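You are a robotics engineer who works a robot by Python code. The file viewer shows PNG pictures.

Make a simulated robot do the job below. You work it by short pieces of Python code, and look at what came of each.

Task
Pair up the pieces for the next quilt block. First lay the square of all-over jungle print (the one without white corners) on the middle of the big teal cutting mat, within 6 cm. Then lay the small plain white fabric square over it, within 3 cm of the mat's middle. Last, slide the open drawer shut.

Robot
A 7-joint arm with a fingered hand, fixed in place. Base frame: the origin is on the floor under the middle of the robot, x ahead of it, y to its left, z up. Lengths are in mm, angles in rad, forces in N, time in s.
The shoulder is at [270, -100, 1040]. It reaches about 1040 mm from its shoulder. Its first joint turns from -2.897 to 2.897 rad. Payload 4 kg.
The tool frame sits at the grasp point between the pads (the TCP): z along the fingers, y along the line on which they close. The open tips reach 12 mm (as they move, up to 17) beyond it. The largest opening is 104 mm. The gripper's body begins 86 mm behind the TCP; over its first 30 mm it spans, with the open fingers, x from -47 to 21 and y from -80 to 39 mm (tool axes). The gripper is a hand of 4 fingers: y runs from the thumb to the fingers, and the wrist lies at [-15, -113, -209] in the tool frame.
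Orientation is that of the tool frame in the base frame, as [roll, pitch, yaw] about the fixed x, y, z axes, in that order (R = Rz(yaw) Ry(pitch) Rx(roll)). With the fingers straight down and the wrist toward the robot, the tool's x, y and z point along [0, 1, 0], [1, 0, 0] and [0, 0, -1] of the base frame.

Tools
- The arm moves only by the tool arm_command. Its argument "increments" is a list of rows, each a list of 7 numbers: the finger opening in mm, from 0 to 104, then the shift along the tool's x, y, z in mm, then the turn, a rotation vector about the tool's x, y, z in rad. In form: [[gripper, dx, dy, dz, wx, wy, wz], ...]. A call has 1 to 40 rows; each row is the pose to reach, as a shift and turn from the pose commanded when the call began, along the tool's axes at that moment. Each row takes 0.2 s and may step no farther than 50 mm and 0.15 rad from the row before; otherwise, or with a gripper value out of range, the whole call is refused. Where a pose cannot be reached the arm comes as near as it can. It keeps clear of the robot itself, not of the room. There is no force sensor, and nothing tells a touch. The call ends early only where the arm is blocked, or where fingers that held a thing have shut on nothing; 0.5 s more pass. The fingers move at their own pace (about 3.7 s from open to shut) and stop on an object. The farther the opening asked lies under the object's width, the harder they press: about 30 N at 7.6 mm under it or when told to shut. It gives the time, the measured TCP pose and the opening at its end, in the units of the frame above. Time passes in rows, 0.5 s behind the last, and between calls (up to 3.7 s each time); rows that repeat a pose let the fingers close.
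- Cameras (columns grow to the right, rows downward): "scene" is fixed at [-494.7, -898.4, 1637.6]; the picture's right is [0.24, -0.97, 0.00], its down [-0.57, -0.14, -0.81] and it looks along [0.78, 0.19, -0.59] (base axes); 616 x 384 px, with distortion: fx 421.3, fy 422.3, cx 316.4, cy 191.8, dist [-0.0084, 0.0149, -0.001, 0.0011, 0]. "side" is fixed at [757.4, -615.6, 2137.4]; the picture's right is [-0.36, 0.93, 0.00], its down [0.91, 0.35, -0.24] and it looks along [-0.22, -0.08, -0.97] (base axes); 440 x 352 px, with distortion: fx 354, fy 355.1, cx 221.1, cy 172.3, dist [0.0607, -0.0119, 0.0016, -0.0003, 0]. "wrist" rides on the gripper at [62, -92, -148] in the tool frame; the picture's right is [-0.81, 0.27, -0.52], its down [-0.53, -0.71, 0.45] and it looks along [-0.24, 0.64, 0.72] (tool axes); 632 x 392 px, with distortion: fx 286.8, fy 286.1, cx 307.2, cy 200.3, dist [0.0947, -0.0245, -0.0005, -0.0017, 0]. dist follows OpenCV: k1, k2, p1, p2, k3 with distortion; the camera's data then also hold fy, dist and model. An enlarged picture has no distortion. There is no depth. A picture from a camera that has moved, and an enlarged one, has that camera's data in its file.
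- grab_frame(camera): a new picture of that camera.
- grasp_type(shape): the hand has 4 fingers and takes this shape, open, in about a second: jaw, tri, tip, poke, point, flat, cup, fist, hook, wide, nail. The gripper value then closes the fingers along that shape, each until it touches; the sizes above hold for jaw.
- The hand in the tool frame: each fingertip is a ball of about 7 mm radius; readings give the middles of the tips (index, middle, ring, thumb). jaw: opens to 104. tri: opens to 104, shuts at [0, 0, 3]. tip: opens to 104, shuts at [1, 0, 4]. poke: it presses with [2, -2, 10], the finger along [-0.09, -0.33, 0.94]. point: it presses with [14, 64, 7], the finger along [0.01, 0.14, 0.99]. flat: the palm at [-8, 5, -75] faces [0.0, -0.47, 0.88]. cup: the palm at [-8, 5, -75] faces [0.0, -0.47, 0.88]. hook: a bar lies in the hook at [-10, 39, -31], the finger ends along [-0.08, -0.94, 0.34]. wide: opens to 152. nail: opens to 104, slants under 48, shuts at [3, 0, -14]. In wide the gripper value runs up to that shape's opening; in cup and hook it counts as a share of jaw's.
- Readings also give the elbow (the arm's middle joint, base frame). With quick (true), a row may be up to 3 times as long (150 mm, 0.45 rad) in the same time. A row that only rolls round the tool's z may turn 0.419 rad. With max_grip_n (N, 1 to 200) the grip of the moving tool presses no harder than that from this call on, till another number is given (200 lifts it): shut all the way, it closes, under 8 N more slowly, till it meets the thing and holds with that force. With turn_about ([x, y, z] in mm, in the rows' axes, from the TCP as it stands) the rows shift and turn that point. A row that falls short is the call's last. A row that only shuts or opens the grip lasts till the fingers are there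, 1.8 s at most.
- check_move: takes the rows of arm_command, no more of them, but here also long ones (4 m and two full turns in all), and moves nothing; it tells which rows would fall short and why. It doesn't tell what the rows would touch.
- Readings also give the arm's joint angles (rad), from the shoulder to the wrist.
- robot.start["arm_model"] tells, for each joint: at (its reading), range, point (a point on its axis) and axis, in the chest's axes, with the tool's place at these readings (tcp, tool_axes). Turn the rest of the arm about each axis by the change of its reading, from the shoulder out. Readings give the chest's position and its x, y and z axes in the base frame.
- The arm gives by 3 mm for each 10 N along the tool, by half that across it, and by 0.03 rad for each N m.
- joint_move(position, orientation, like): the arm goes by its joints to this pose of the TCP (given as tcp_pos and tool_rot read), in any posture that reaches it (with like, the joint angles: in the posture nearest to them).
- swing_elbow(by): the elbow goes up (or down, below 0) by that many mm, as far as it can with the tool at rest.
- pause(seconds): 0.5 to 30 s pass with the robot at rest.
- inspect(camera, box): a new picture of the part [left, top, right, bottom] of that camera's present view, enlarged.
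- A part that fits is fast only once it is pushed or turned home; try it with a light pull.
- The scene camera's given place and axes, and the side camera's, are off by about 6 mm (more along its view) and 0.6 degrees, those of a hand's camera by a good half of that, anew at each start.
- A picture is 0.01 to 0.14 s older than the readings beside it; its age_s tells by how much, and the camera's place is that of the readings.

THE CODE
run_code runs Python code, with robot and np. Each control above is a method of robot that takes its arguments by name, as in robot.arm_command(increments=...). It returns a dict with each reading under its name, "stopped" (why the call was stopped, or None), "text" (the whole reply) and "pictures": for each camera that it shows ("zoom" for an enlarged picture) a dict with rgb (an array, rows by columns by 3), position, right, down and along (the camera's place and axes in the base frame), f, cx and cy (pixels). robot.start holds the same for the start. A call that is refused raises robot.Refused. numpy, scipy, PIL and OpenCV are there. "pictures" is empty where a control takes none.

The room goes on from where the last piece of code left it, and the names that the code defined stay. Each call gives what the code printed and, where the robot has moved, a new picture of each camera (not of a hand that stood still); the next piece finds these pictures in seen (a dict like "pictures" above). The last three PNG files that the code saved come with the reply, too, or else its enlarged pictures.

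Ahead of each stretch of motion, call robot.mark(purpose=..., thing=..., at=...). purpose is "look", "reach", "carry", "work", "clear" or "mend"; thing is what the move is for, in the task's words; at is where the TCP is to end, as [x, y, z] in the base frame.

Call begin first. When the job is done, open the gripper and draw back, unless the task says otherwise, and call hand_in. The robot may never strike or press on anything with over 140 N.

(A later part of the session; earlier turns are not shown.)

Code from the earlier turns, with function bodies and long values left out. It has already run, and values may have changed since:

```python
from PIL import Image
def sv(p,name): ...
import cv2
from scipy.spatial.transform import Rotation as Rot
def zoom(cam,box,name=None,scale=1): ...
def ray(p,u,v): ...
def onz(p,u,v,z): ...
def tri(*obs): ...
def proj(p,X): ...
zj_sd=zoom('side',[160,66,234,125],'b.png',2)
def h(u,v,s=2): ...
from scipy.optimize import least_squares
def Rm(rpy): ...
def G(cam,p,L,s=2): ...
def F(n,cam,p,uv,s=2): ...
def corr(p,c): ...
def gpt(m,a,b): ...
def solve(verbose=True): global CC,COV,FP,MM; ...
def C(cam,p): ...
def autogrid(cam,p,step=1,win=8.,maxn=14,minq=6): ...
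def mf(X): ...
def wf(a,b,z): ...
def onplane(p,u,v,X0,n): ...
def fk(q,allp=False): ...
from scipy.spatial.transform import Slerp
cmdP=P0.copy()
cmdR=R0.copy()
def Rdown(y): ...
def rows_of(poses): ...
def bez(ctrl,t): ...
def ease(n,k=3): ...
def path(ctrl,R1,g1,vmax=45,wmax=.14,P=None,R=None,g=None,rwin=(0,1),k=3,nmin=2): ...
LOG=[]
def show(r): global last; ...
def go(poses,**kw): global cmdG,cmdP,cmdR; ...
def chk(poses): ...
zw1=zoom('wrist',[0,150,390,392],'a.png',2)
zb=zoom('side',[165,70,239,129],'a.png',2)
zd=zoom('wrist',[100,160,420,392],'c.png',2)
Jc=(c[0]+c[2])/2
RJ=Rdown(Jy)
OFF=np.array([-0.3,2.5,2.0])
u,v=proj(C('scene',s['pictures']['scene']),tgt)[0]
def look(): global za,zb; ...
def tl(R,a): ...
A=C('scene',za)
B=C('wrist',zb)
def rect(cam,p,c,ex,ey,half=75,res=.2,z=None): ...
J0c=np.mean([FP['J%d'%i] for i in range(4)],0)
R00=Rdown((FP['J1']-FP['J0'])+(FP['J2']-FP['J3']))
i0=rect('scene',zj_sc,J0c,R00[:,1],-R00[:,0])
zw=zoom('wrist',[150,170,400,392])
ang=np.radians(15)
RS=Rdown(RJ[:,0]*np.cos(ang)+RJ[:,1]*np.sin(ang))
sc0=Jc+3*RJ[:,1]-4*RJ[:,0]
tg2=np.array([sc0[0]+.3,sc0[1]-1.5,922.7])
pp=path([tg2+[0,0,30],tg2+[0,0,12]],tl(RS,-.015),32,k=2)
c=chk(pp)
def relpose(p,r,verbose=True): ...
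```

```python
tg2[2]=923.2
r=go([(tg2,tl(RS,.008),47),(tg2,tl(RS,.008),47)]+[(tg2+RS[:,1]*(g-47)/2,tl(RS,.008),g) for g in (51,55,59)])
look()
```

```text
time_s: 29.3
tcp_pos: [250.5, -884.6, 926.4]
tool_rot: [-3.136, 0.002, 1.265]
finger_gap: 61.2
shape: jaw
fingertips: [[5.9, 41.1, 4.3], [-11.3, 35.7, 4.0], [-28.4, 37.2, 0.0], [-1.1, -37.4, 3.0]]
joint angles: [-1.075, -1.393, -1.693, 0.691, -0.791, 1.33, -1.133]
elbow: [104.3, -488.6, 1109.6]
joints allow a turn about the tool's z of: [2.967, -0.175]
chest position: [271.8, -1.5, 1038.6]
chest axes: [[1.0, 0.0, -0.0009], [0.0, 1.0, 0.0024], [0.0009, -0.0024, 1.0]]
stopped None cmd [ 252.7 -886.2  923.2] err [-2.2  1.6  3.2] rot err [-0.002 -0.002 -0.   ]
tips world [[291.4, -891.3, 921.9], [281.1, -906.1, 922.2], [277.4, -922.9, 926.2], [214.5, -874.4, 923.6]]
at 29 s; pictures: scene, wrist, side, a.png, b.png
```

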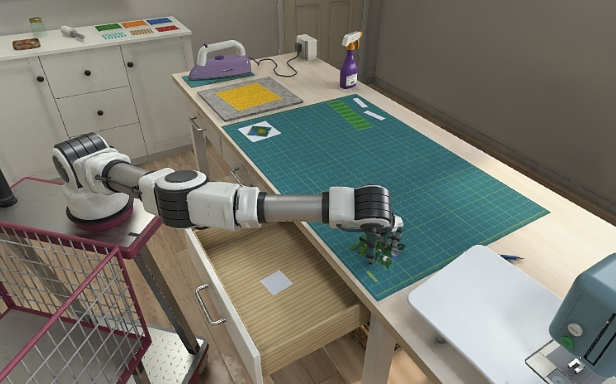

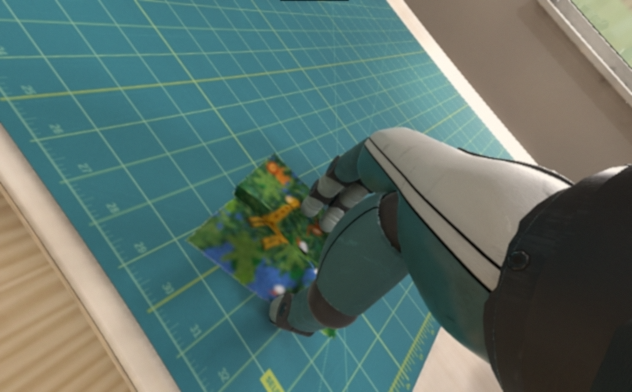

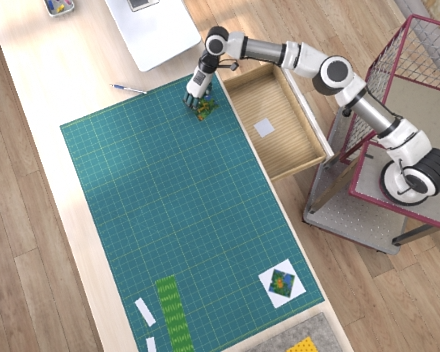

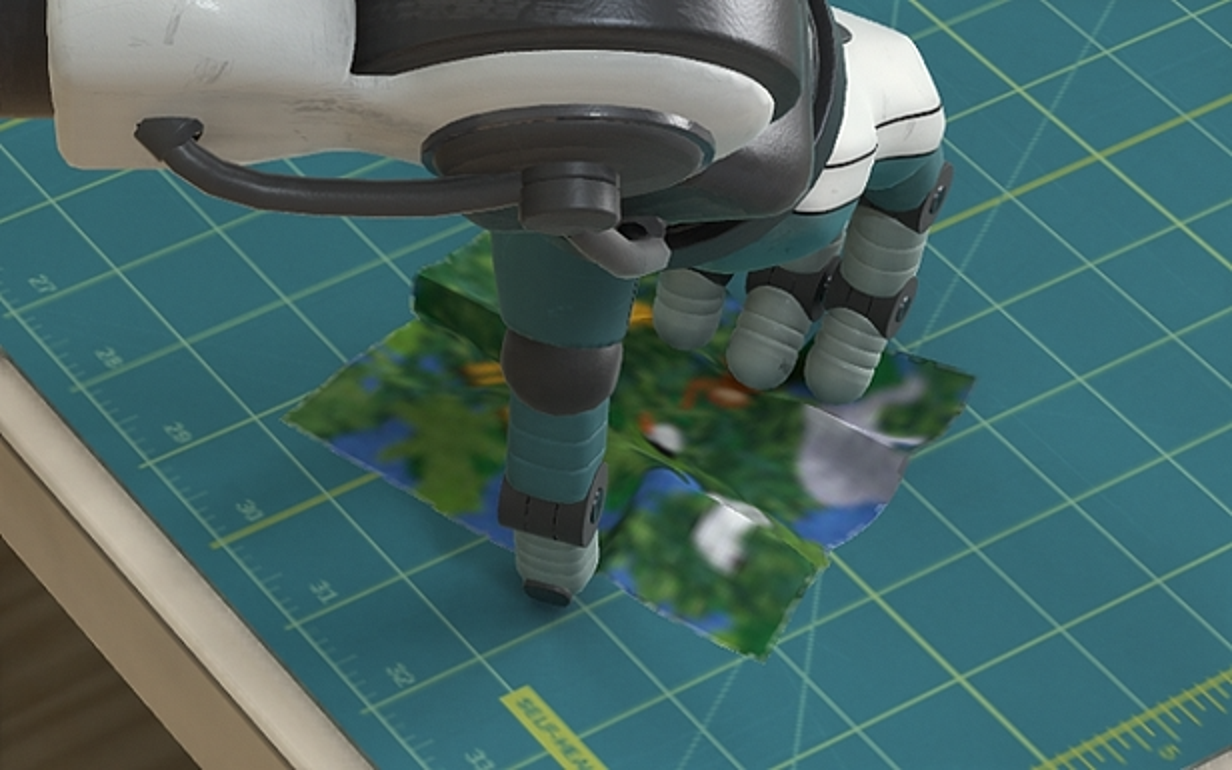

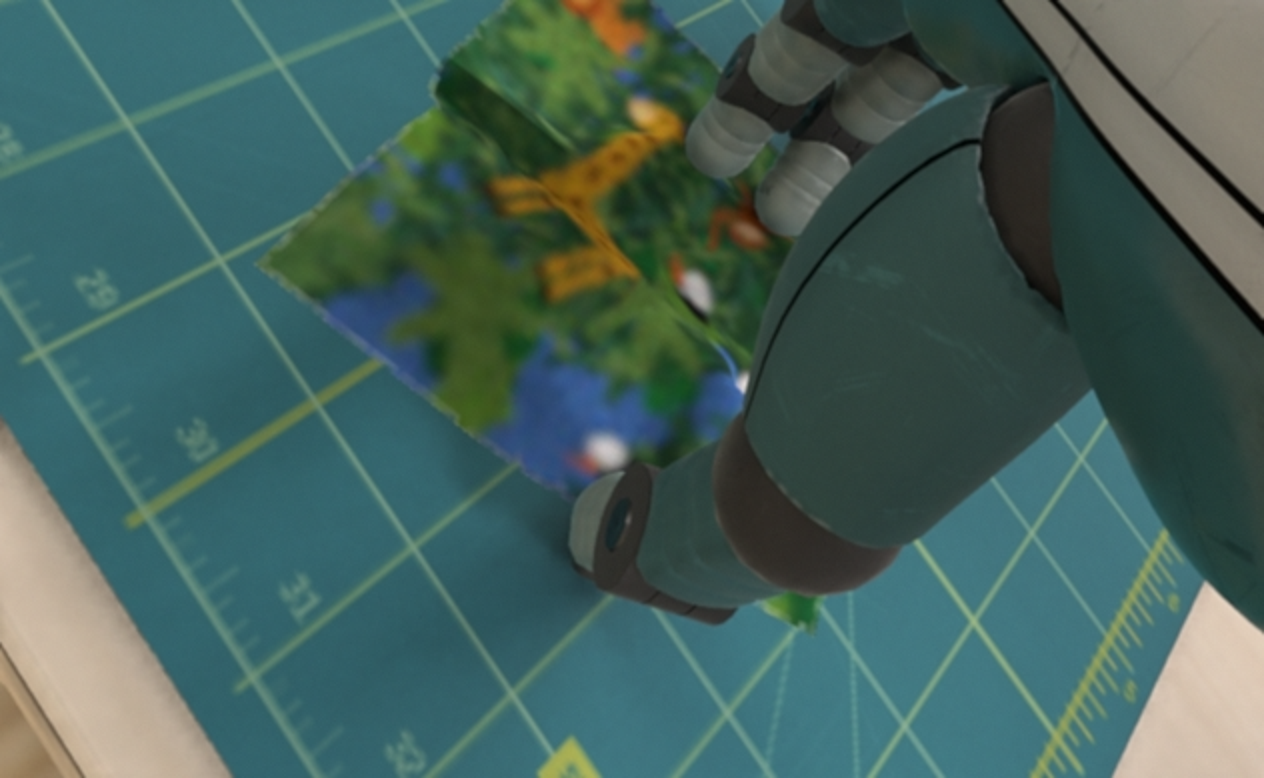

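```python
zs=zoom('side',[165,74,239,133],'a.png',2);zw=zoom('wrist',[190,140,360,310],'b.png',2)
za=zoom('scene',[u-51,v-36,u+51,v+28])
i1=rect('scene',za,Jc+[15,0,0],RJ[:,1],-RJ[:,0]);i2=rect('wrist',zw,Jc+[15,0,0],RJ[:,1],-RJ[:,0]);i3=rect('side',zs,Jc+[15,0,0],RJ[:,1],-RJ[:,0])
Image.fromarray(np.clip(np.vstack([np.hstack([i0,i1]),np.hstack([i2,i3])])*1.3,0,255).astype(np.uint8)).save('c.png')
```

```text
at 29 s; pictures: a.png, b.png, c.png
```

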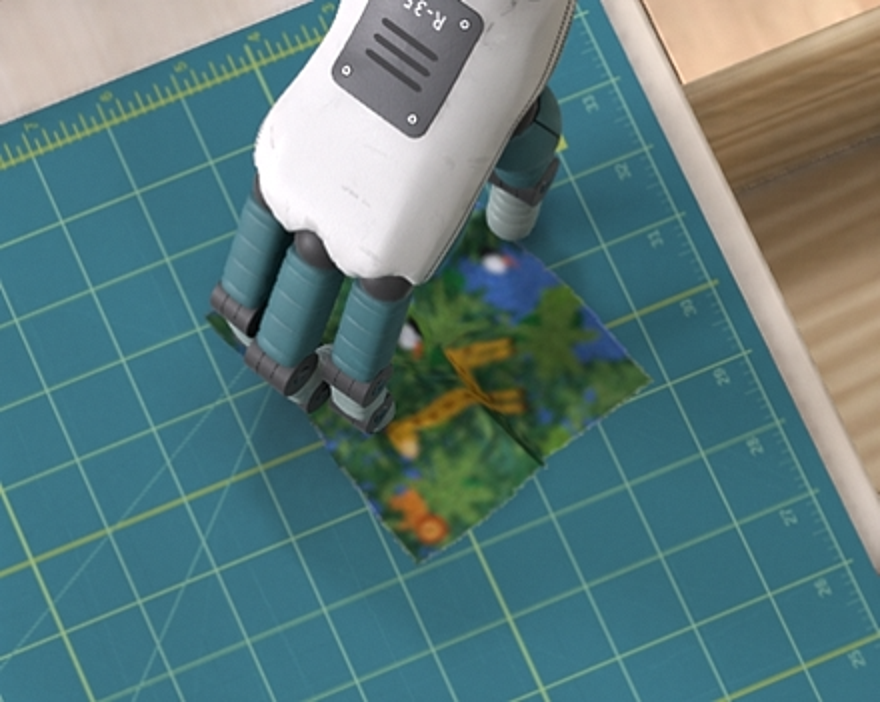

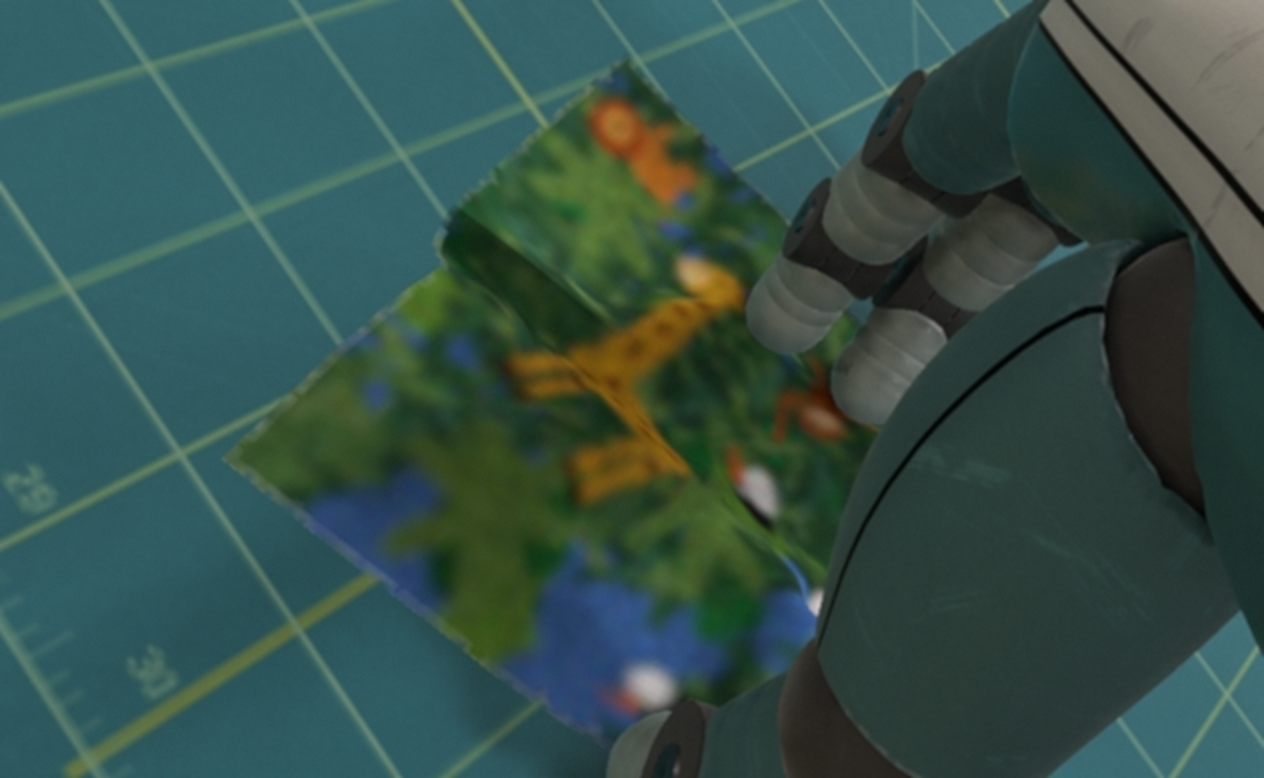

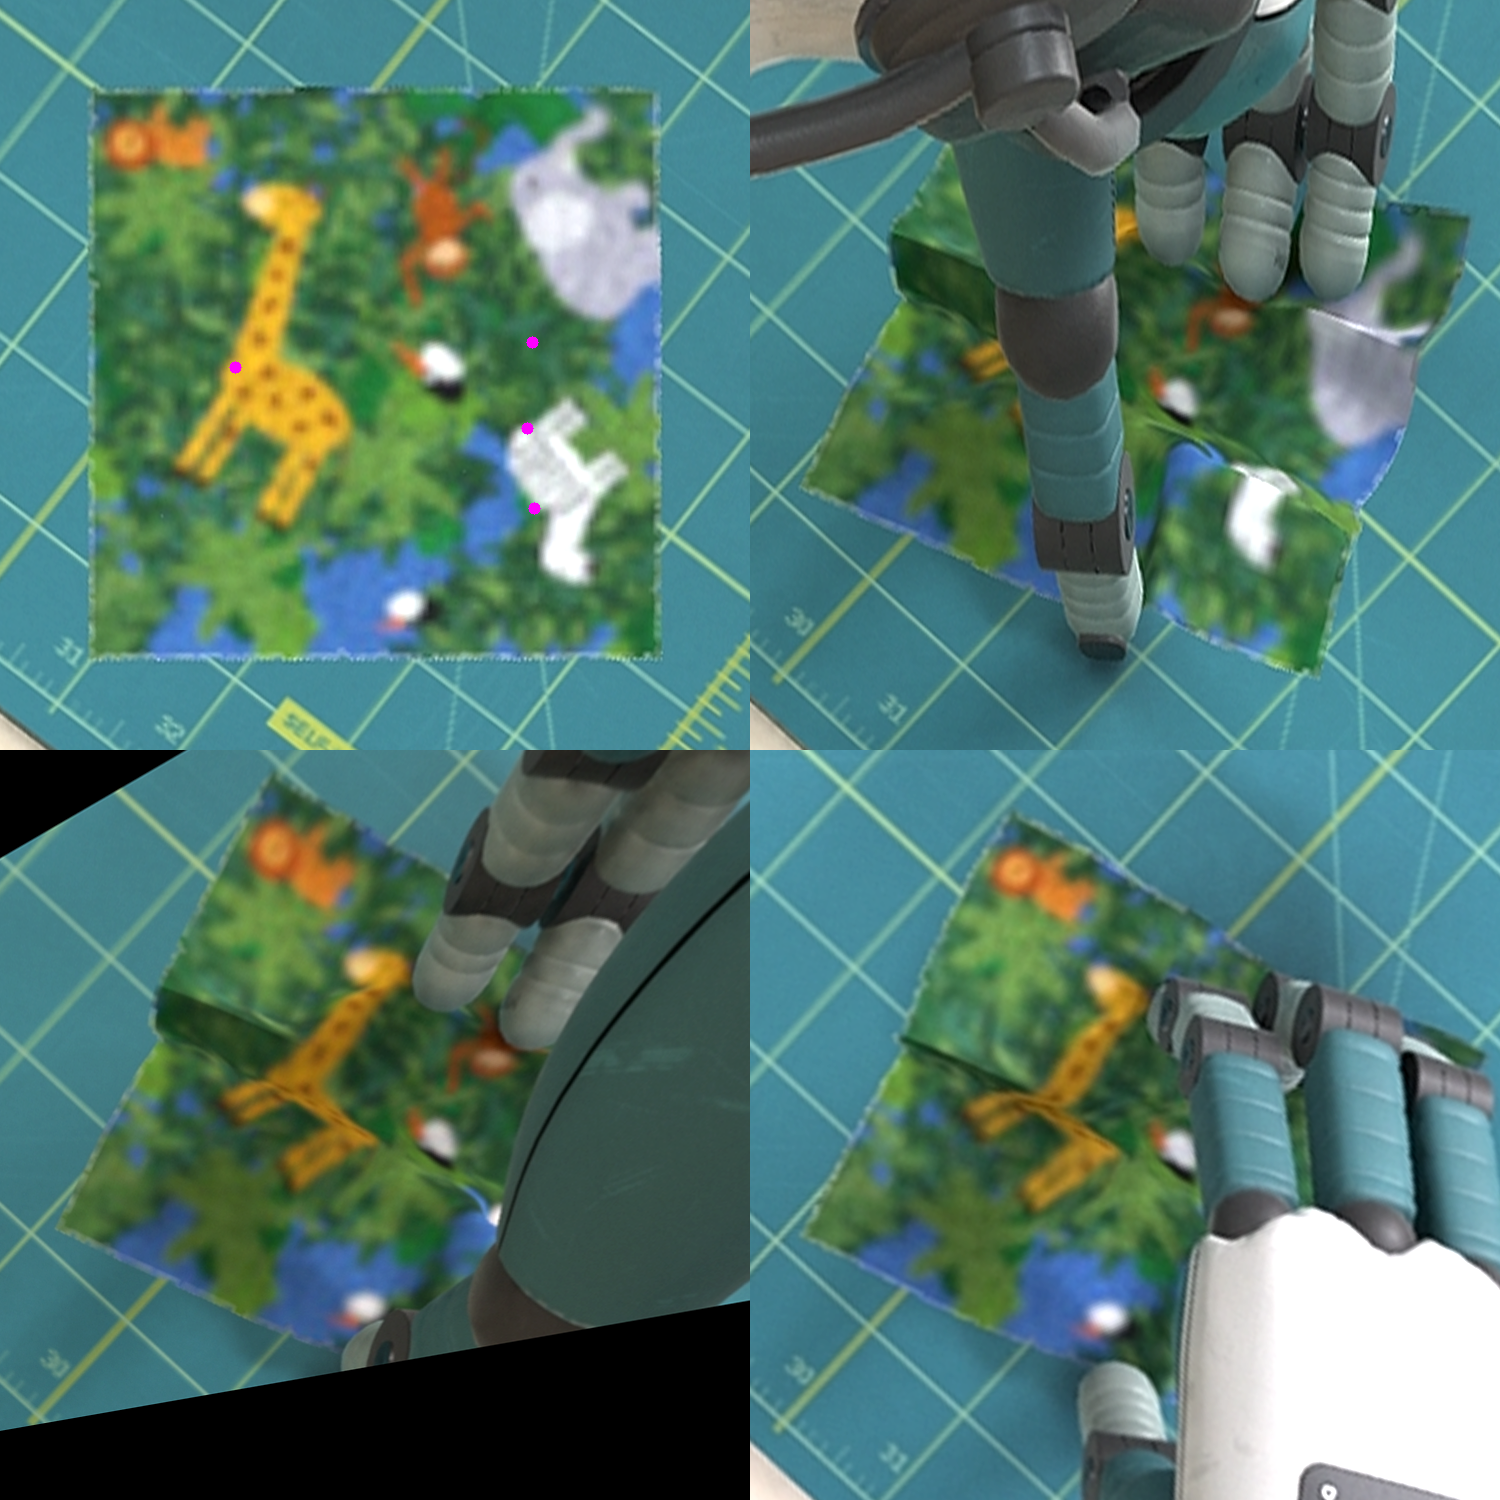

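```python
def rect2(q,c,ex,ey,x0,x1,y0,y1,res=.1):
    X,Y=np.meshgrid(np.arange(x0,x1,res),np.arange(y0,y1,res))
    P=np.array(c)+X.ravel()[:,None]*ex+Y.ravel()[:,None]*ey
    uv=proj(q,P).reshape(*X.shape,2).astype(np.float32)
    im=cv2.remap(np.asarray(q['rgb']).astype(np.uint8),uv[...,0],uv[...,1],cv2.INTER_CUBIC)
    im=np.clip((im.astype(float)-10)*1.9,0,255).astype(np.uint8)
    for y in range(int(np.ceil(y0/10))*10,int(y1),10):
        cv2.line(im,(0,int((y-y0)/res)),(25,int((y-y0)/res)),(255,255,255),1);cv2.putText(im,str(y),(2,int((y-y0)/res)-3),0,.4,(255,255,255))
    return im
Jc1=np.array([250.829,-880.109,916.])
a=rect2(C('side',zj_sd),J0c,R00[:,1],-R00[:,0],-62,62,-22,30,.1)
b=rect2(A,Jc1,RJ[:,1],-RJ[:,0],-62,62,-18,22,.1)
c=rect2(B,Jc1,RJ[:,1],-RJ[:,0],-62,62,-18,22,.1)
Image.fromarray(np.vstack([a,b,c])).save('a.png')
```

```text
at 29 s; pictures: a.png
```

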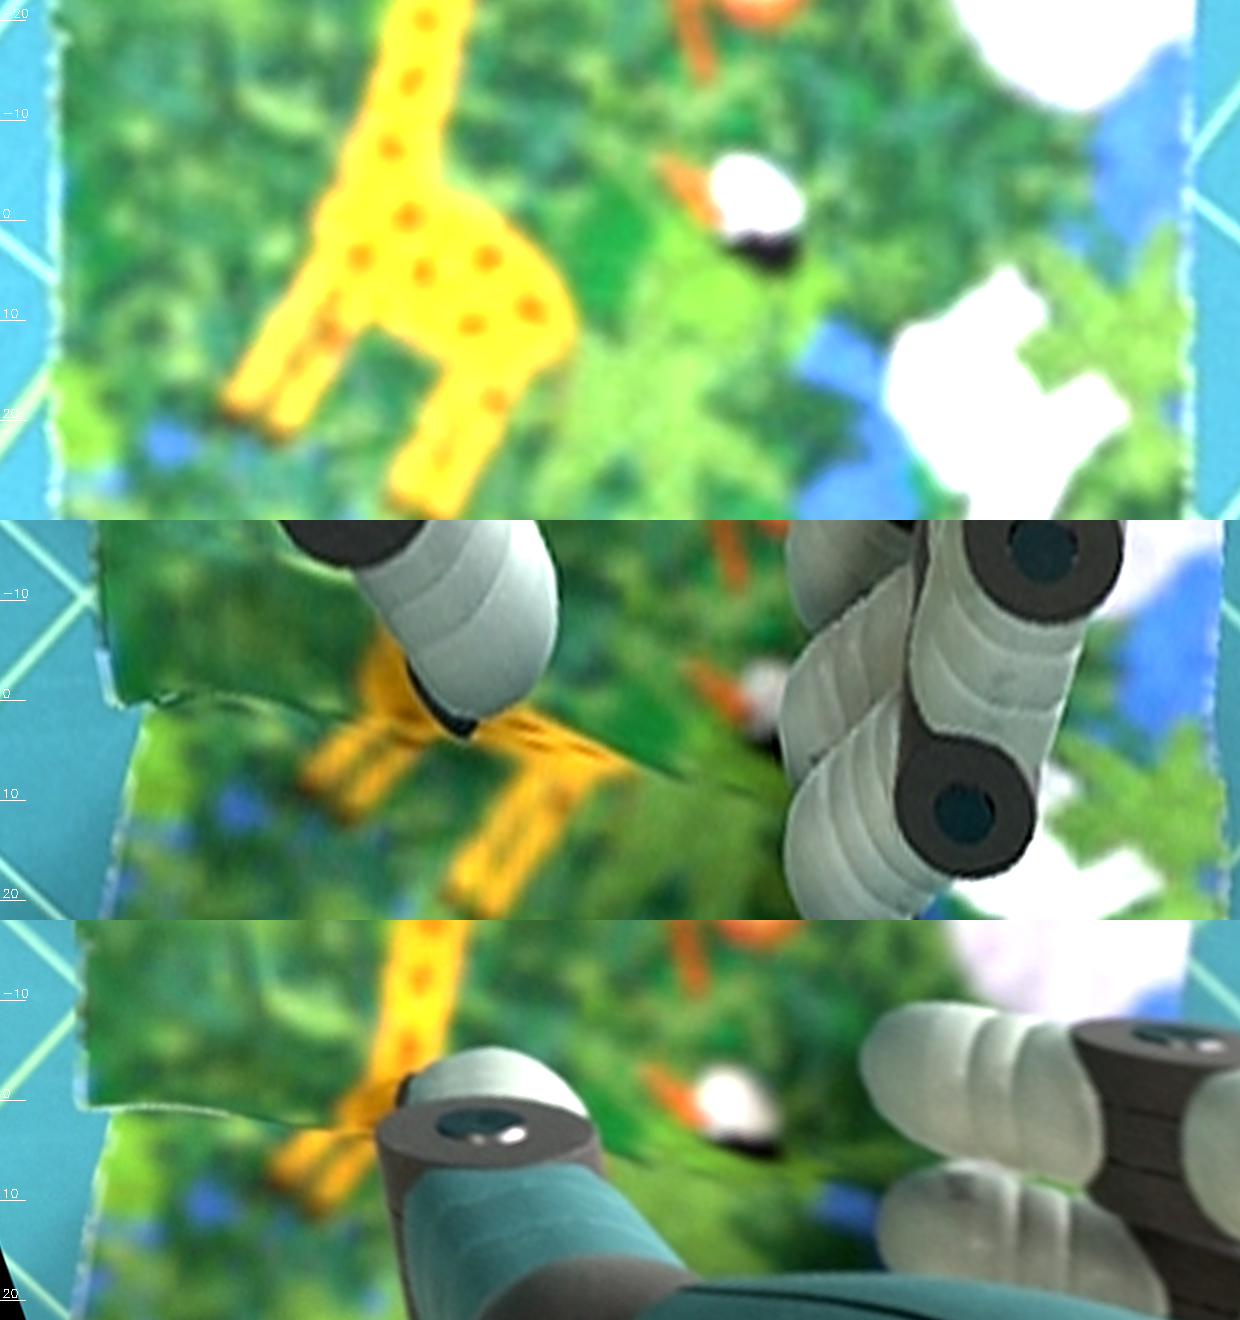

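```python
st=cmdP.copy()
robot.mark(purpose='mend',thing='square of all-over jungle print',at=[float(x) for x in st+[0,0,34]])
r=go([(st+[0,0,d],tl(RS,0),g) for d,g in ((5,59),(14,59),(24,55),(30,50),(32,45))])
look();zs=zoom('side',[165,74,239,133]);zw=zoom('wrist',[170,130,390,350])
cc=Jc+[15,0,0]
i1=rect('scene',za,cc,RJ[:,1],-RJ[:,0]);i2=rect('wrist',zw,cc,RJ[:,1],-RJ[:,0]);i3=rect('side',zs,cc,RJ[:,1],-RJ[:,0])
Image.fromarray(np.clip(np.vstack([np.hstack([i0,i1]),np.hstack([i2,i3])])*1.3,0,255).astype(np.uint8)).save('c.png')
```

```text
time_s: 31.0
tcp_pos: [251.7, -884.9, 956.3]
tool_rot: [-3.138, 0.0, 1.267]
finger_gap: 43.9
shape: jaw
fingertips: [[6.0, 30.2, 3.5], [-10.9, 29.2, 4.3], [-26.9, 30.6, 0.8], [0.1, -27.9, 2.9]]
joint angles: [-1.098, -1.363, -1.682, 0.639, -0.782, 1.379, -1.129]
elbow: [114.2, -486.3, 1125.3]
joints allow a turn about the tool's z of: [2.967, 0.0]
chest position: [272.0, -1.9, 1038.5]
chest axes: [[1.0, 0.0, -0.001], [0.0, 1.0, 0.0028], [0.001, -0.0028, 1.0]]
stopped None cmd [ 252.7 -886.2  955.2] err [-1.   1.3  1.1] rot err [ 0.004 -0.    -0.002]
tips world [[282.3, -888.2, 952.7], [276.3, -904.0, 951.9], [272.8, -919.7, 955.4], [225.1, -876.5, 953.5]]
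at 31 s; pictures: scene, wrist, side, a.png, b.png, c.png
```

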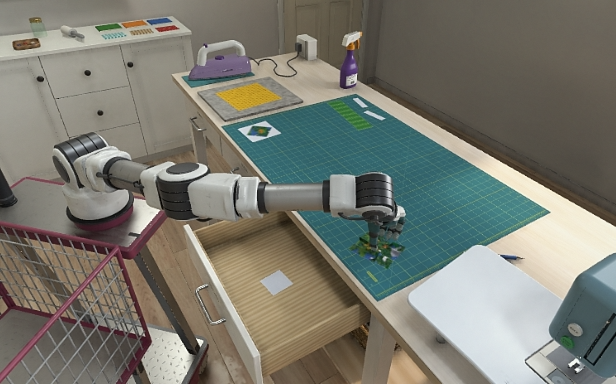

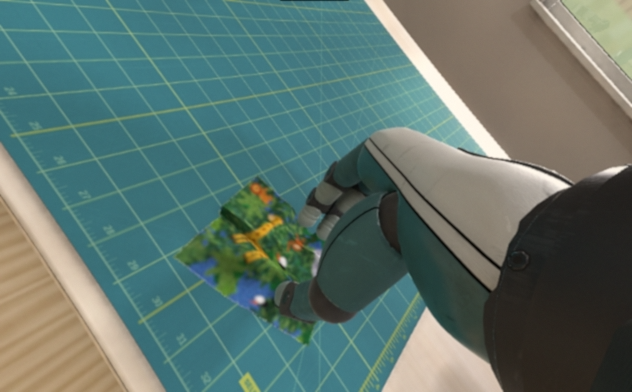

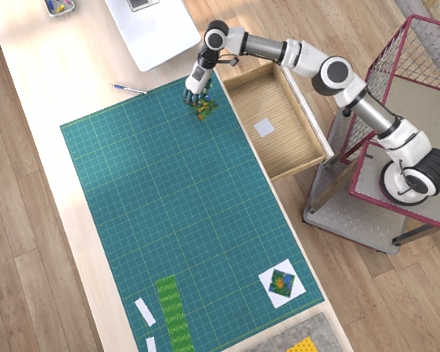

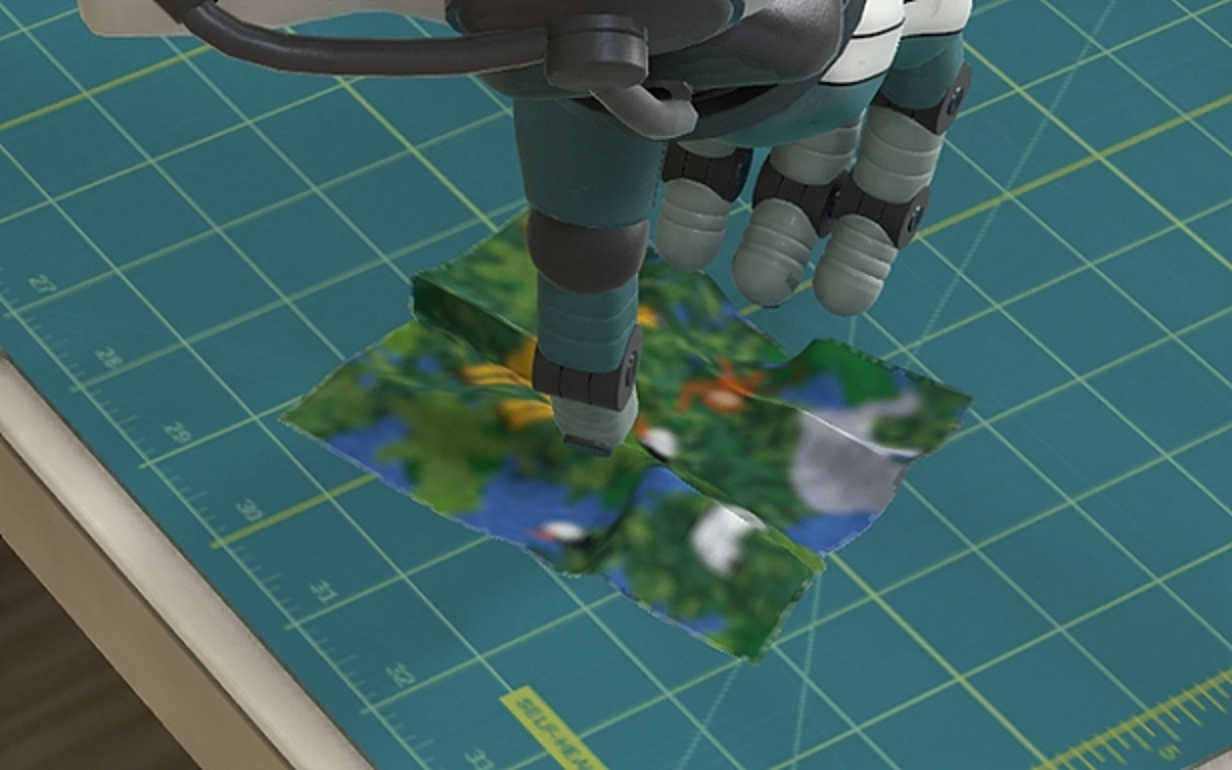

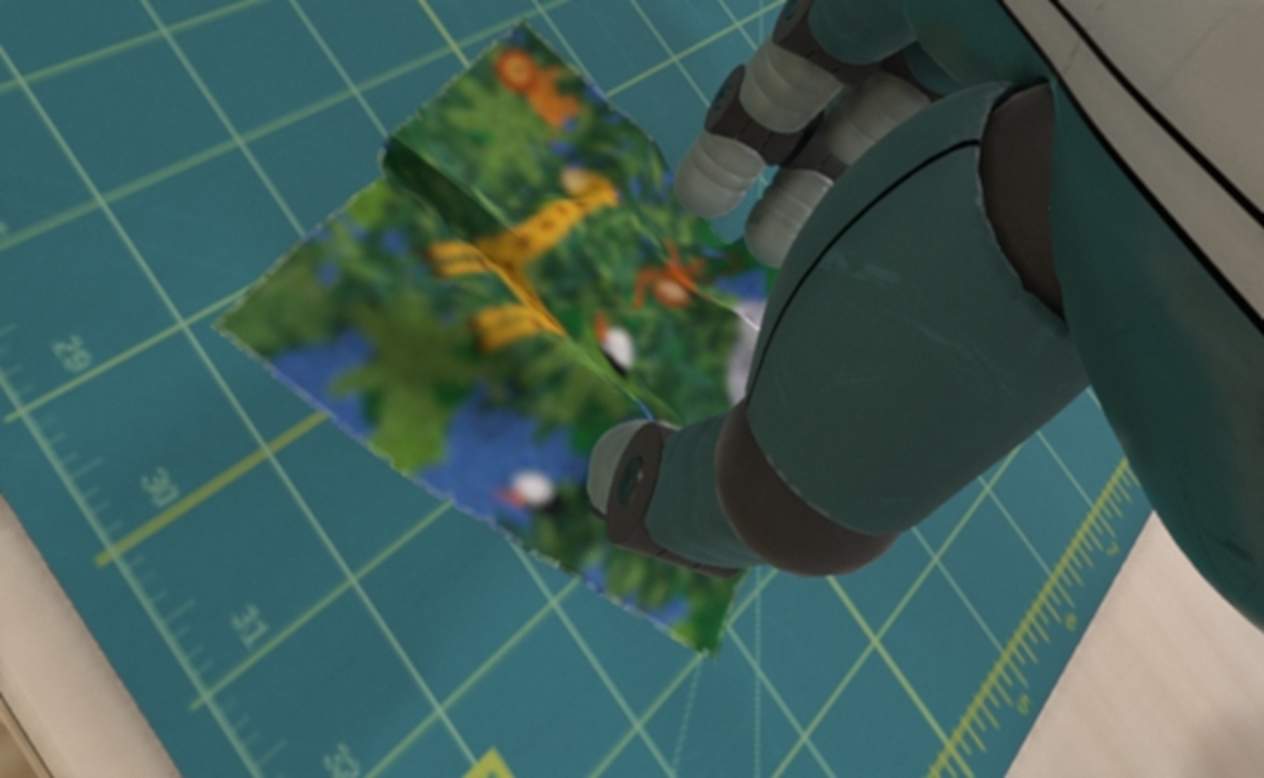

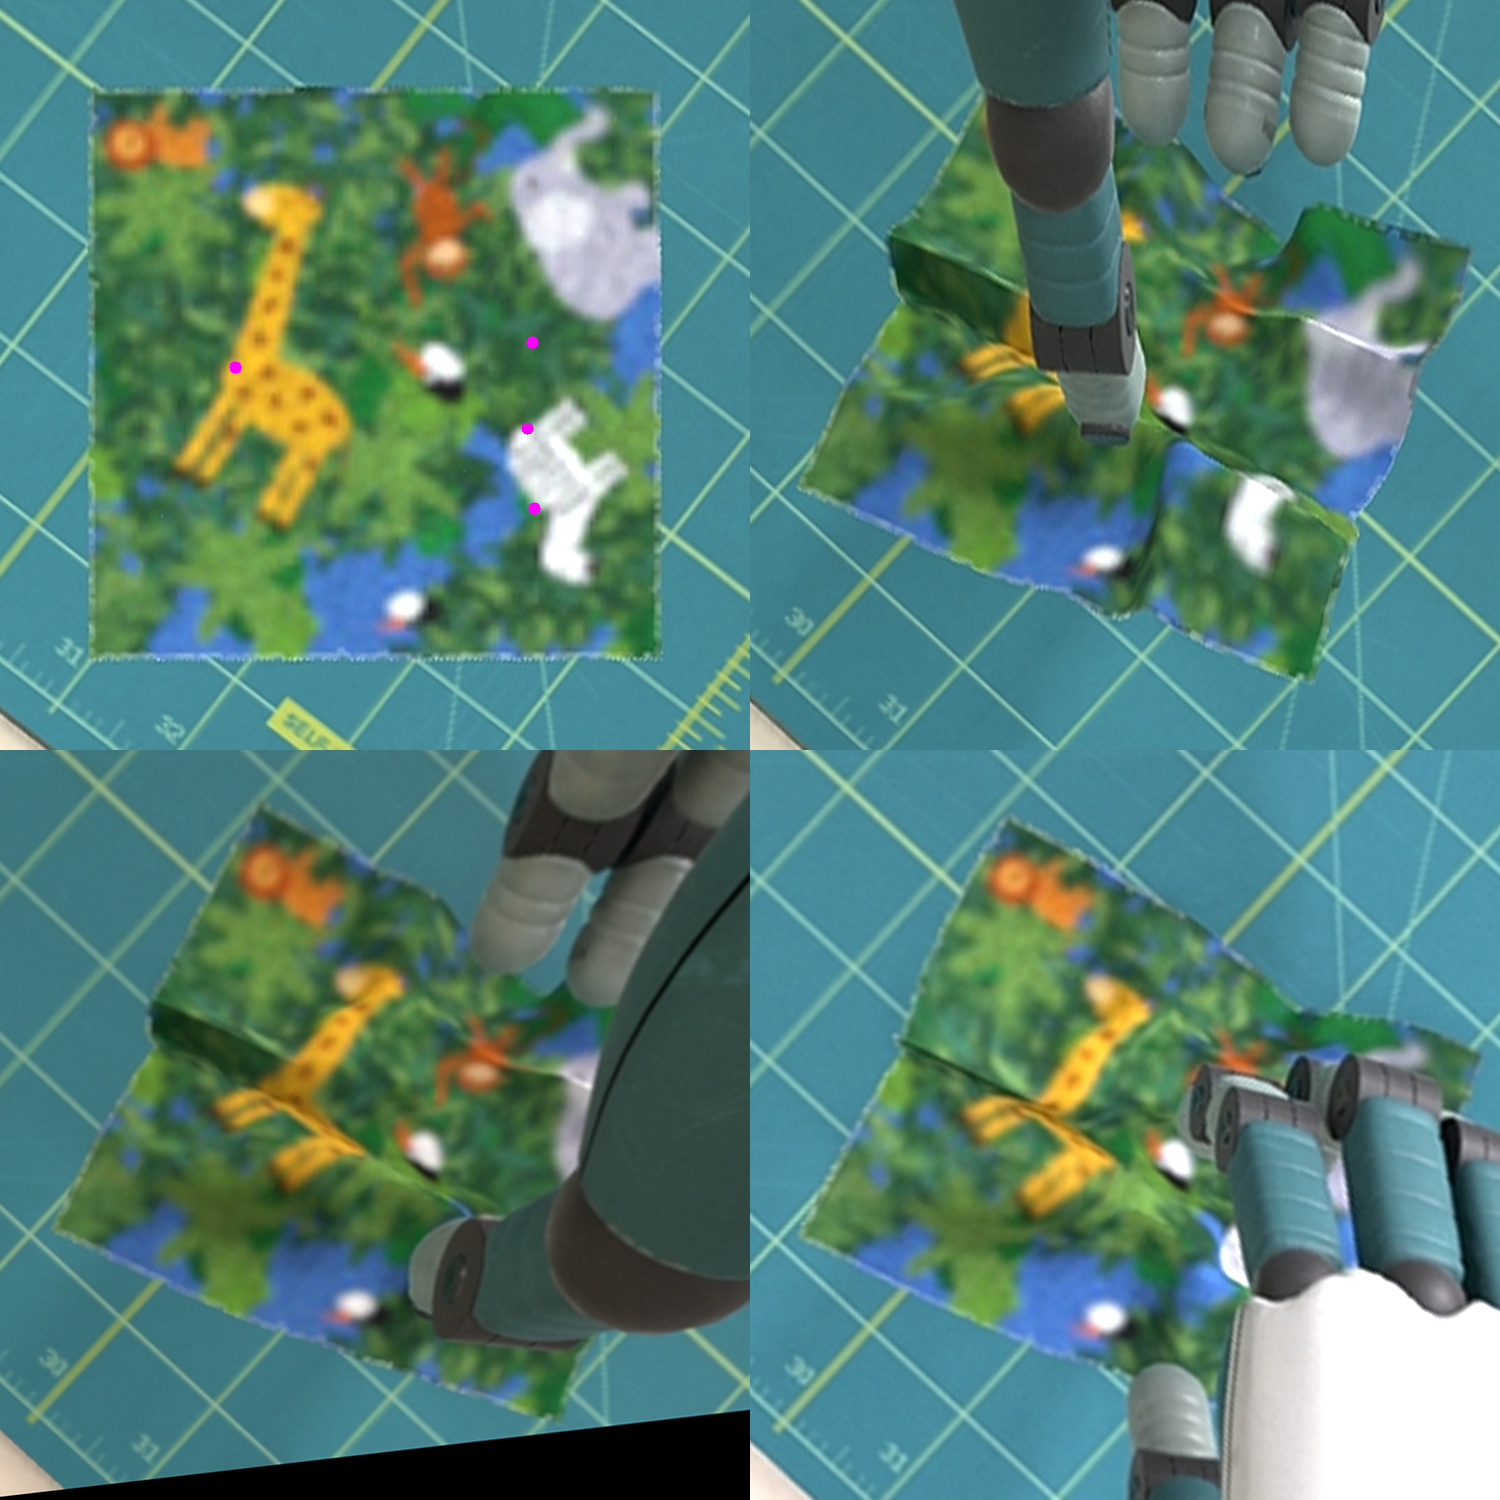

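```python
from scipy.ndimage import gaussian_filter
def hmap(views,c,ex,ey,zs_=np.arange(-6,24,.75),half=75,res=.5):
    sc=[];imgs=[]
    for dz in zs_:
        I=[rect(cam,p,np.array(c)+[0,0,dz],ex,ey,half,res).astype(float) for cam,p in views];imgs.append(I)
        N=[]
        for im in I:
            im=gaussian_filter(np.log(im+20),(1,1,0));m=im-gaussian_filter(im,(6,6,0));N.append(m)
        best=[]
        for i in range(len(I)):
            for j in range(i):
                g=lambda a,b:gaussian_filter((a*b).sum(2),5)
                best.append(g(N[i],N[j])/np.sqrt((g(N[i],N[i])+1e-3)*(g(N[j],N[j])+1e-3)))
        sc.append((np.clip(best,0,1)**3).sum(0))
    sc=gaussian_filter(np.array(sc),(.7,2,2));k=sc.argmax(0);return zs_[k],sc.max(0),k,imgs
P_,R_=relpose(zoom('wrist',[0,60,460,392]),last)
zw_=dict(zw);zw_['position']=np.array(zw['position'])+P_-np.array(last['tcp_pos'])
Hh,Q,k,imgs=hmap([('scene',za),('wrist',zw_),('side',zs)],cc,RJ[:,1],-RJ[:,0])
ort=np.take_along_axis(np.array([I[2] for I in imgs]),k[None,...,None],0)[0].astype(np.uint8)
col=cv2.applyColorMap(np.clip((Hh+3)/20*255,0,255).astype(np.uint8),cv2.COLORMAP_JET)[...,::-1].copy();col[Q<.25]=0
o1=cv2.resize(ort,(750,750));o2=cv2.resize(col,(750,750),interpolation=cv2.INTER_NEAREST)
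for y in range(10,300,16):
    for x in range(10,300,16):
        if Q[y,x]>.25: cv2.putText(o2,'%d'%round(Hh[y,x]),(int(x*2.5)-8,int(y*2.5)+5),0,.45,(255,255,255),1)
Image.fromarray(np.hstack([o1,o2])).save('a.png')
```

```text
wrist 60 [0.087 0.14 ] [0.578 1.09 ]
read [251.7, -884.9, 956.3] seen [ 249.4 -884.   958.6] drot [-0.002  0.001 -0.001] tip bottoms [np.float64(948.0), np.float64(947.2), np.float64(950.7), np.float64(947.8)] rms 0.2
at 31 s; pictures: a.png
```

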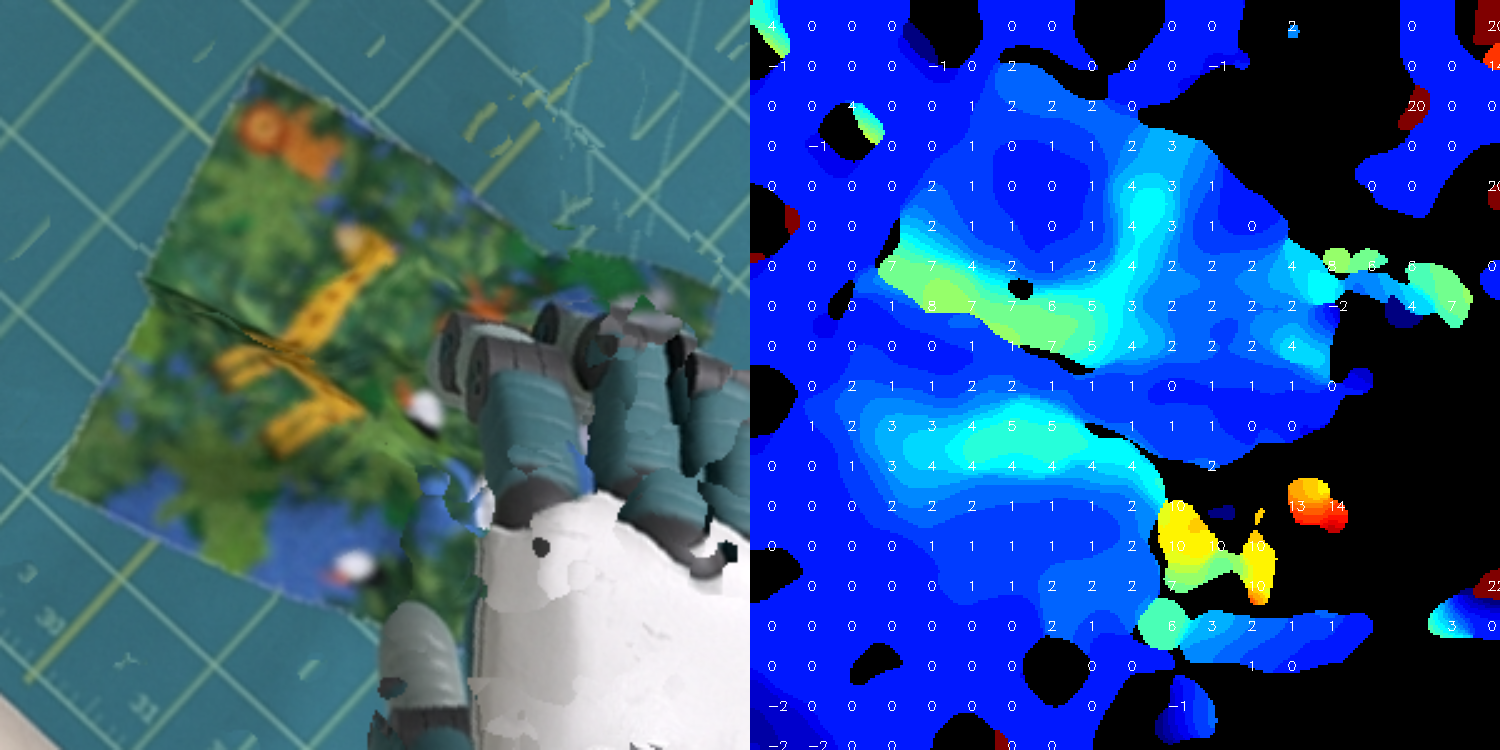

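```python
cr=[onz(C('scene',za),*h(*q),926) for q in [(660,472),(735,508),(820,570)]];print(cr)
d=cr[2]-cr[0];d/=np.linalg.norm(d);RP=Rdown([-d[1],d[0]]);print(RP)
pc=cr[0]*.45+cr[1]*.55
tg3=np.array([pc[0]+2.5,pc[1]-1.5,928.5])-RP[:,1]*1.0
robot.mark(purpose='mend',thing='square of all-over jungle print',at=[float(x) for x in tg3])
r=robot.grasp_type(shape='tip');cmdG=104
st=cmdP.copy();sl=Slerp([0,1],Rot.from_matrix([cmdR,RP]));pre=tg3+[0,0,14]
r=go([(st+(pre-st)*f,sl(f).as_matrix(),22) for f in ease(12,2)],max_grip_n=200)
look()
```

```text
[array([ 240.086, -890.877,  926.   ]), array([ 233.798, -906.322,  926.   ]), array([ 221.055, -924.063,  926.   ])]
[[ 0.497  0.867  0.   ]
 [ 0.867 -0.497  0.   ]
 [ 0.     0.    -1.   ]]
time_s: 35.0
tcp_pos: [237.9, -898.3, 944.7]
tool_rot: [-3.139, -0.001, 1.047]
finger_gap: 22.1
shape: tip
fingertips: [[-0.1, 17.9, 4.4], [-9.7, -4.0, -46.7], [-24.4, -7.2, -54.7], [-0.4, -19.3, 2.4]]
joint angles: [-1.038, -1.34, -1.763, 0.75, -0.77, 1.196, -0.934]
elbow: [93.2, -477.1, 1129.1]
joints allow a turn about the tool's z of: [2.618, -0.175]
chest position: [271.9, -1.9, 1038.5]
chest axes: [[1.0, 0.0, -0.001], [0.0, 1.0, 0.0027], [0.001, -0.0027, 1.0]]
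stopped None cmd [ 238.3 -900.4  942.5] err [-0.4  2.1  2.2] rot err [0.003 0.001 0.003]
tips world [[253.3, -907.3, 940.3], [229.7, -904.8, 991.4], [219.6, -915.9, 999.4], [221.0, -889.0, 942.3]]
at 35 s; pictures: scene, wrist, side, a.png, b.png
```

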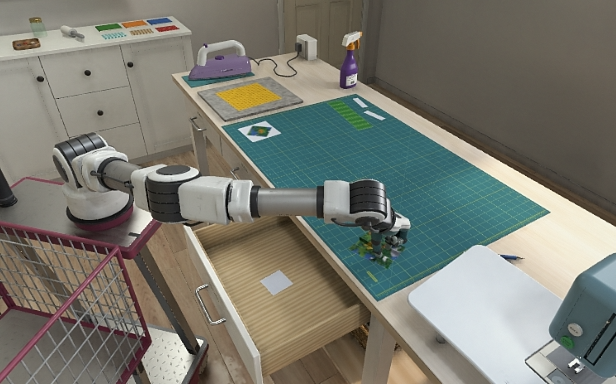

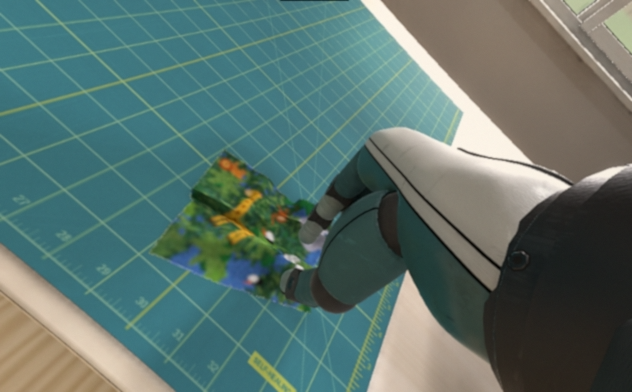

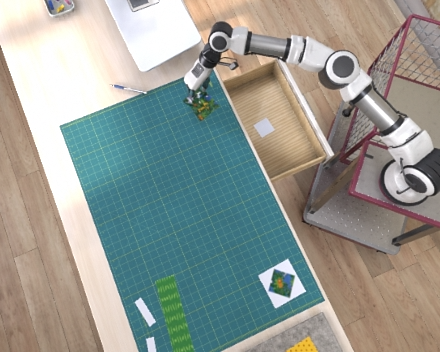

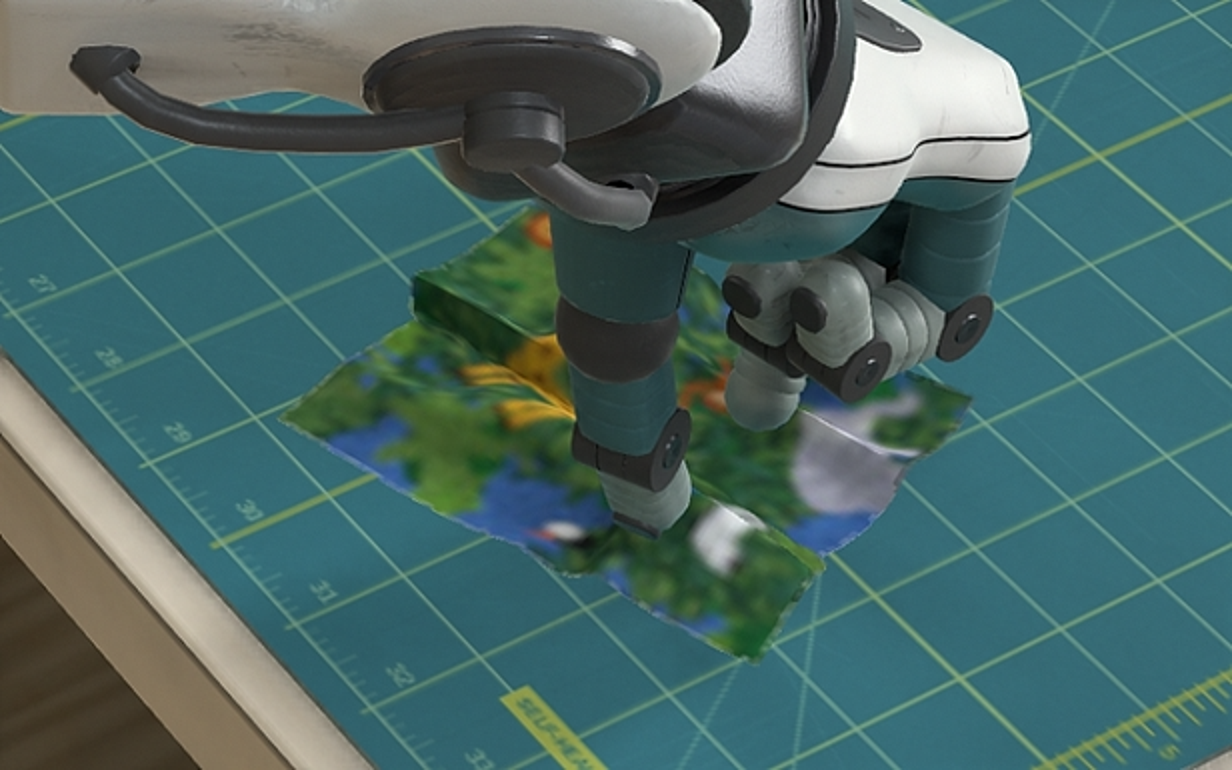

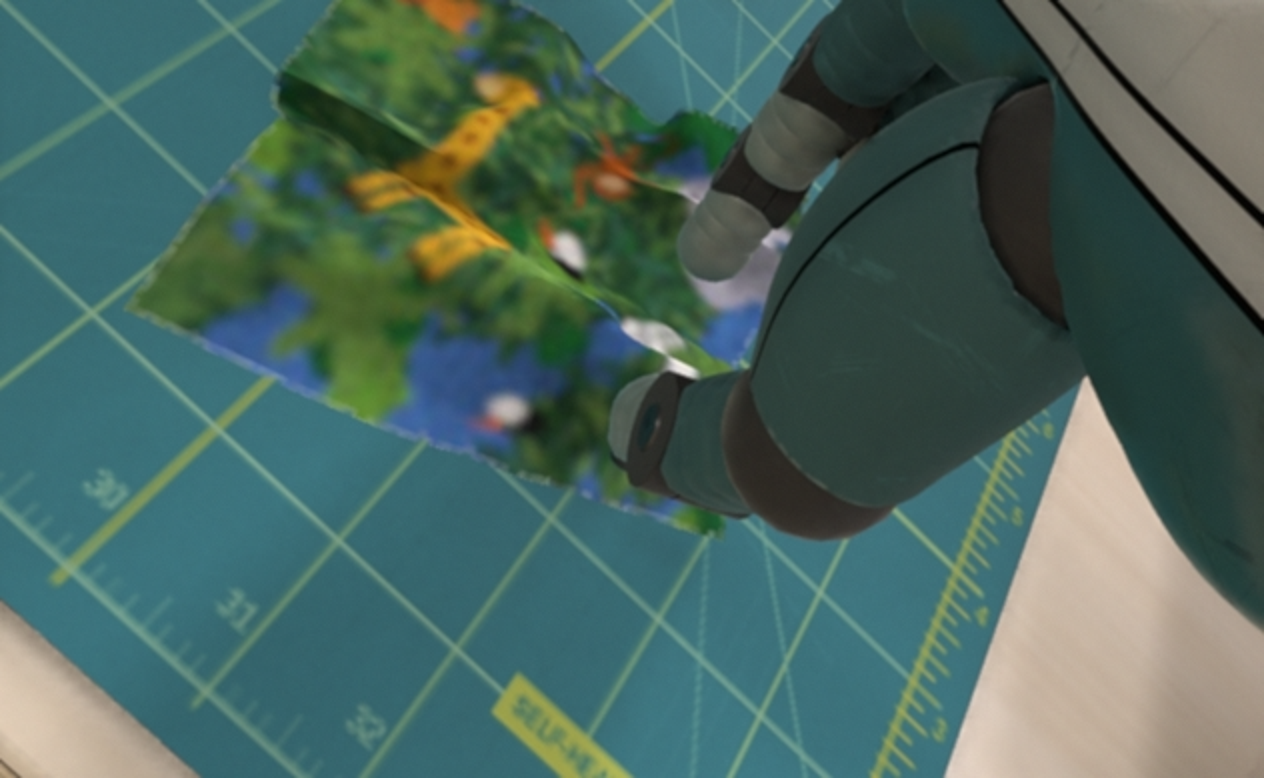

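```python
P_,R_=relpose(zoom('wrist',[0,60,460,392]),last)
print(tri((C('scene',za),*h(735,508)),(C('wrist',zb),*h(655,342))))
tg3=cmdP-[0,0,(P_[2]-11.4)-918.6]+np.array([0,-1.5,0]);print(tg3)
RPt=tl(RP,-.02)
r=go([(tg3+[0,0,d],RPt,g) for d,g in ((9,22),(4,22),(1,22),(0,22),(0,18),(0,14))])
look()
```

```text
wrist 54 [-0.973  3.609] [0.368 0.869]
read [237.9, -898.3, 944.7] seen [ 235.9 -896.7  943.8] drot [ 0.001  0.003 -0.002] tip bottoms [np.float64(932.3), np.float64(983.5), np.float64(991.5), np.float64(933.5)] rms 0.24
(array([ 241.5, -906.6,  918.9]), [0.4, 0.4])
[ 238.26  -901.874  928.718]
time_s: 37.0
tcp_pos: [237.6, -901.0, 929.8]
tool_rot: [3.119, 0.0, 1.047]
finger_gap: 12.8
shape: tip
fingertips: [[-0.1, 12.9, 4.4], [-9.7, -4.0, -46.7], [-24.4, -7.2, -54.7], [-0.3, -14.9, 3.0]]
joint angles: [-1.026, -1.363, -1.756, 0.766, -0.768, 1.164, -0.948]
elbow: [87.2, -474.5, 1118.3]
joints allow a turn about the tool's z of: [2.618, -0.175]
chest position: [271.9, -1.9, 1038.5]
chest axes: [[1.0, 0.0, -0.001], [0.0, 1.0, 0.0028], [0.001, -0.0028, 1.0]]
stopped None cmd [ 238.3 -901.9  928.7] err [-0.7  0.9  1.1] rot err [-0.003 -0.     0.003]
tips world [[248.8, -907.6, 925.7], [228.4, -906.9, 976.4], [218.1, -917.9, 984.3], [224.6, -893.8, 926.5]]
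at 37 s; pictures: scene, wrist, side, a.png, b.png
```

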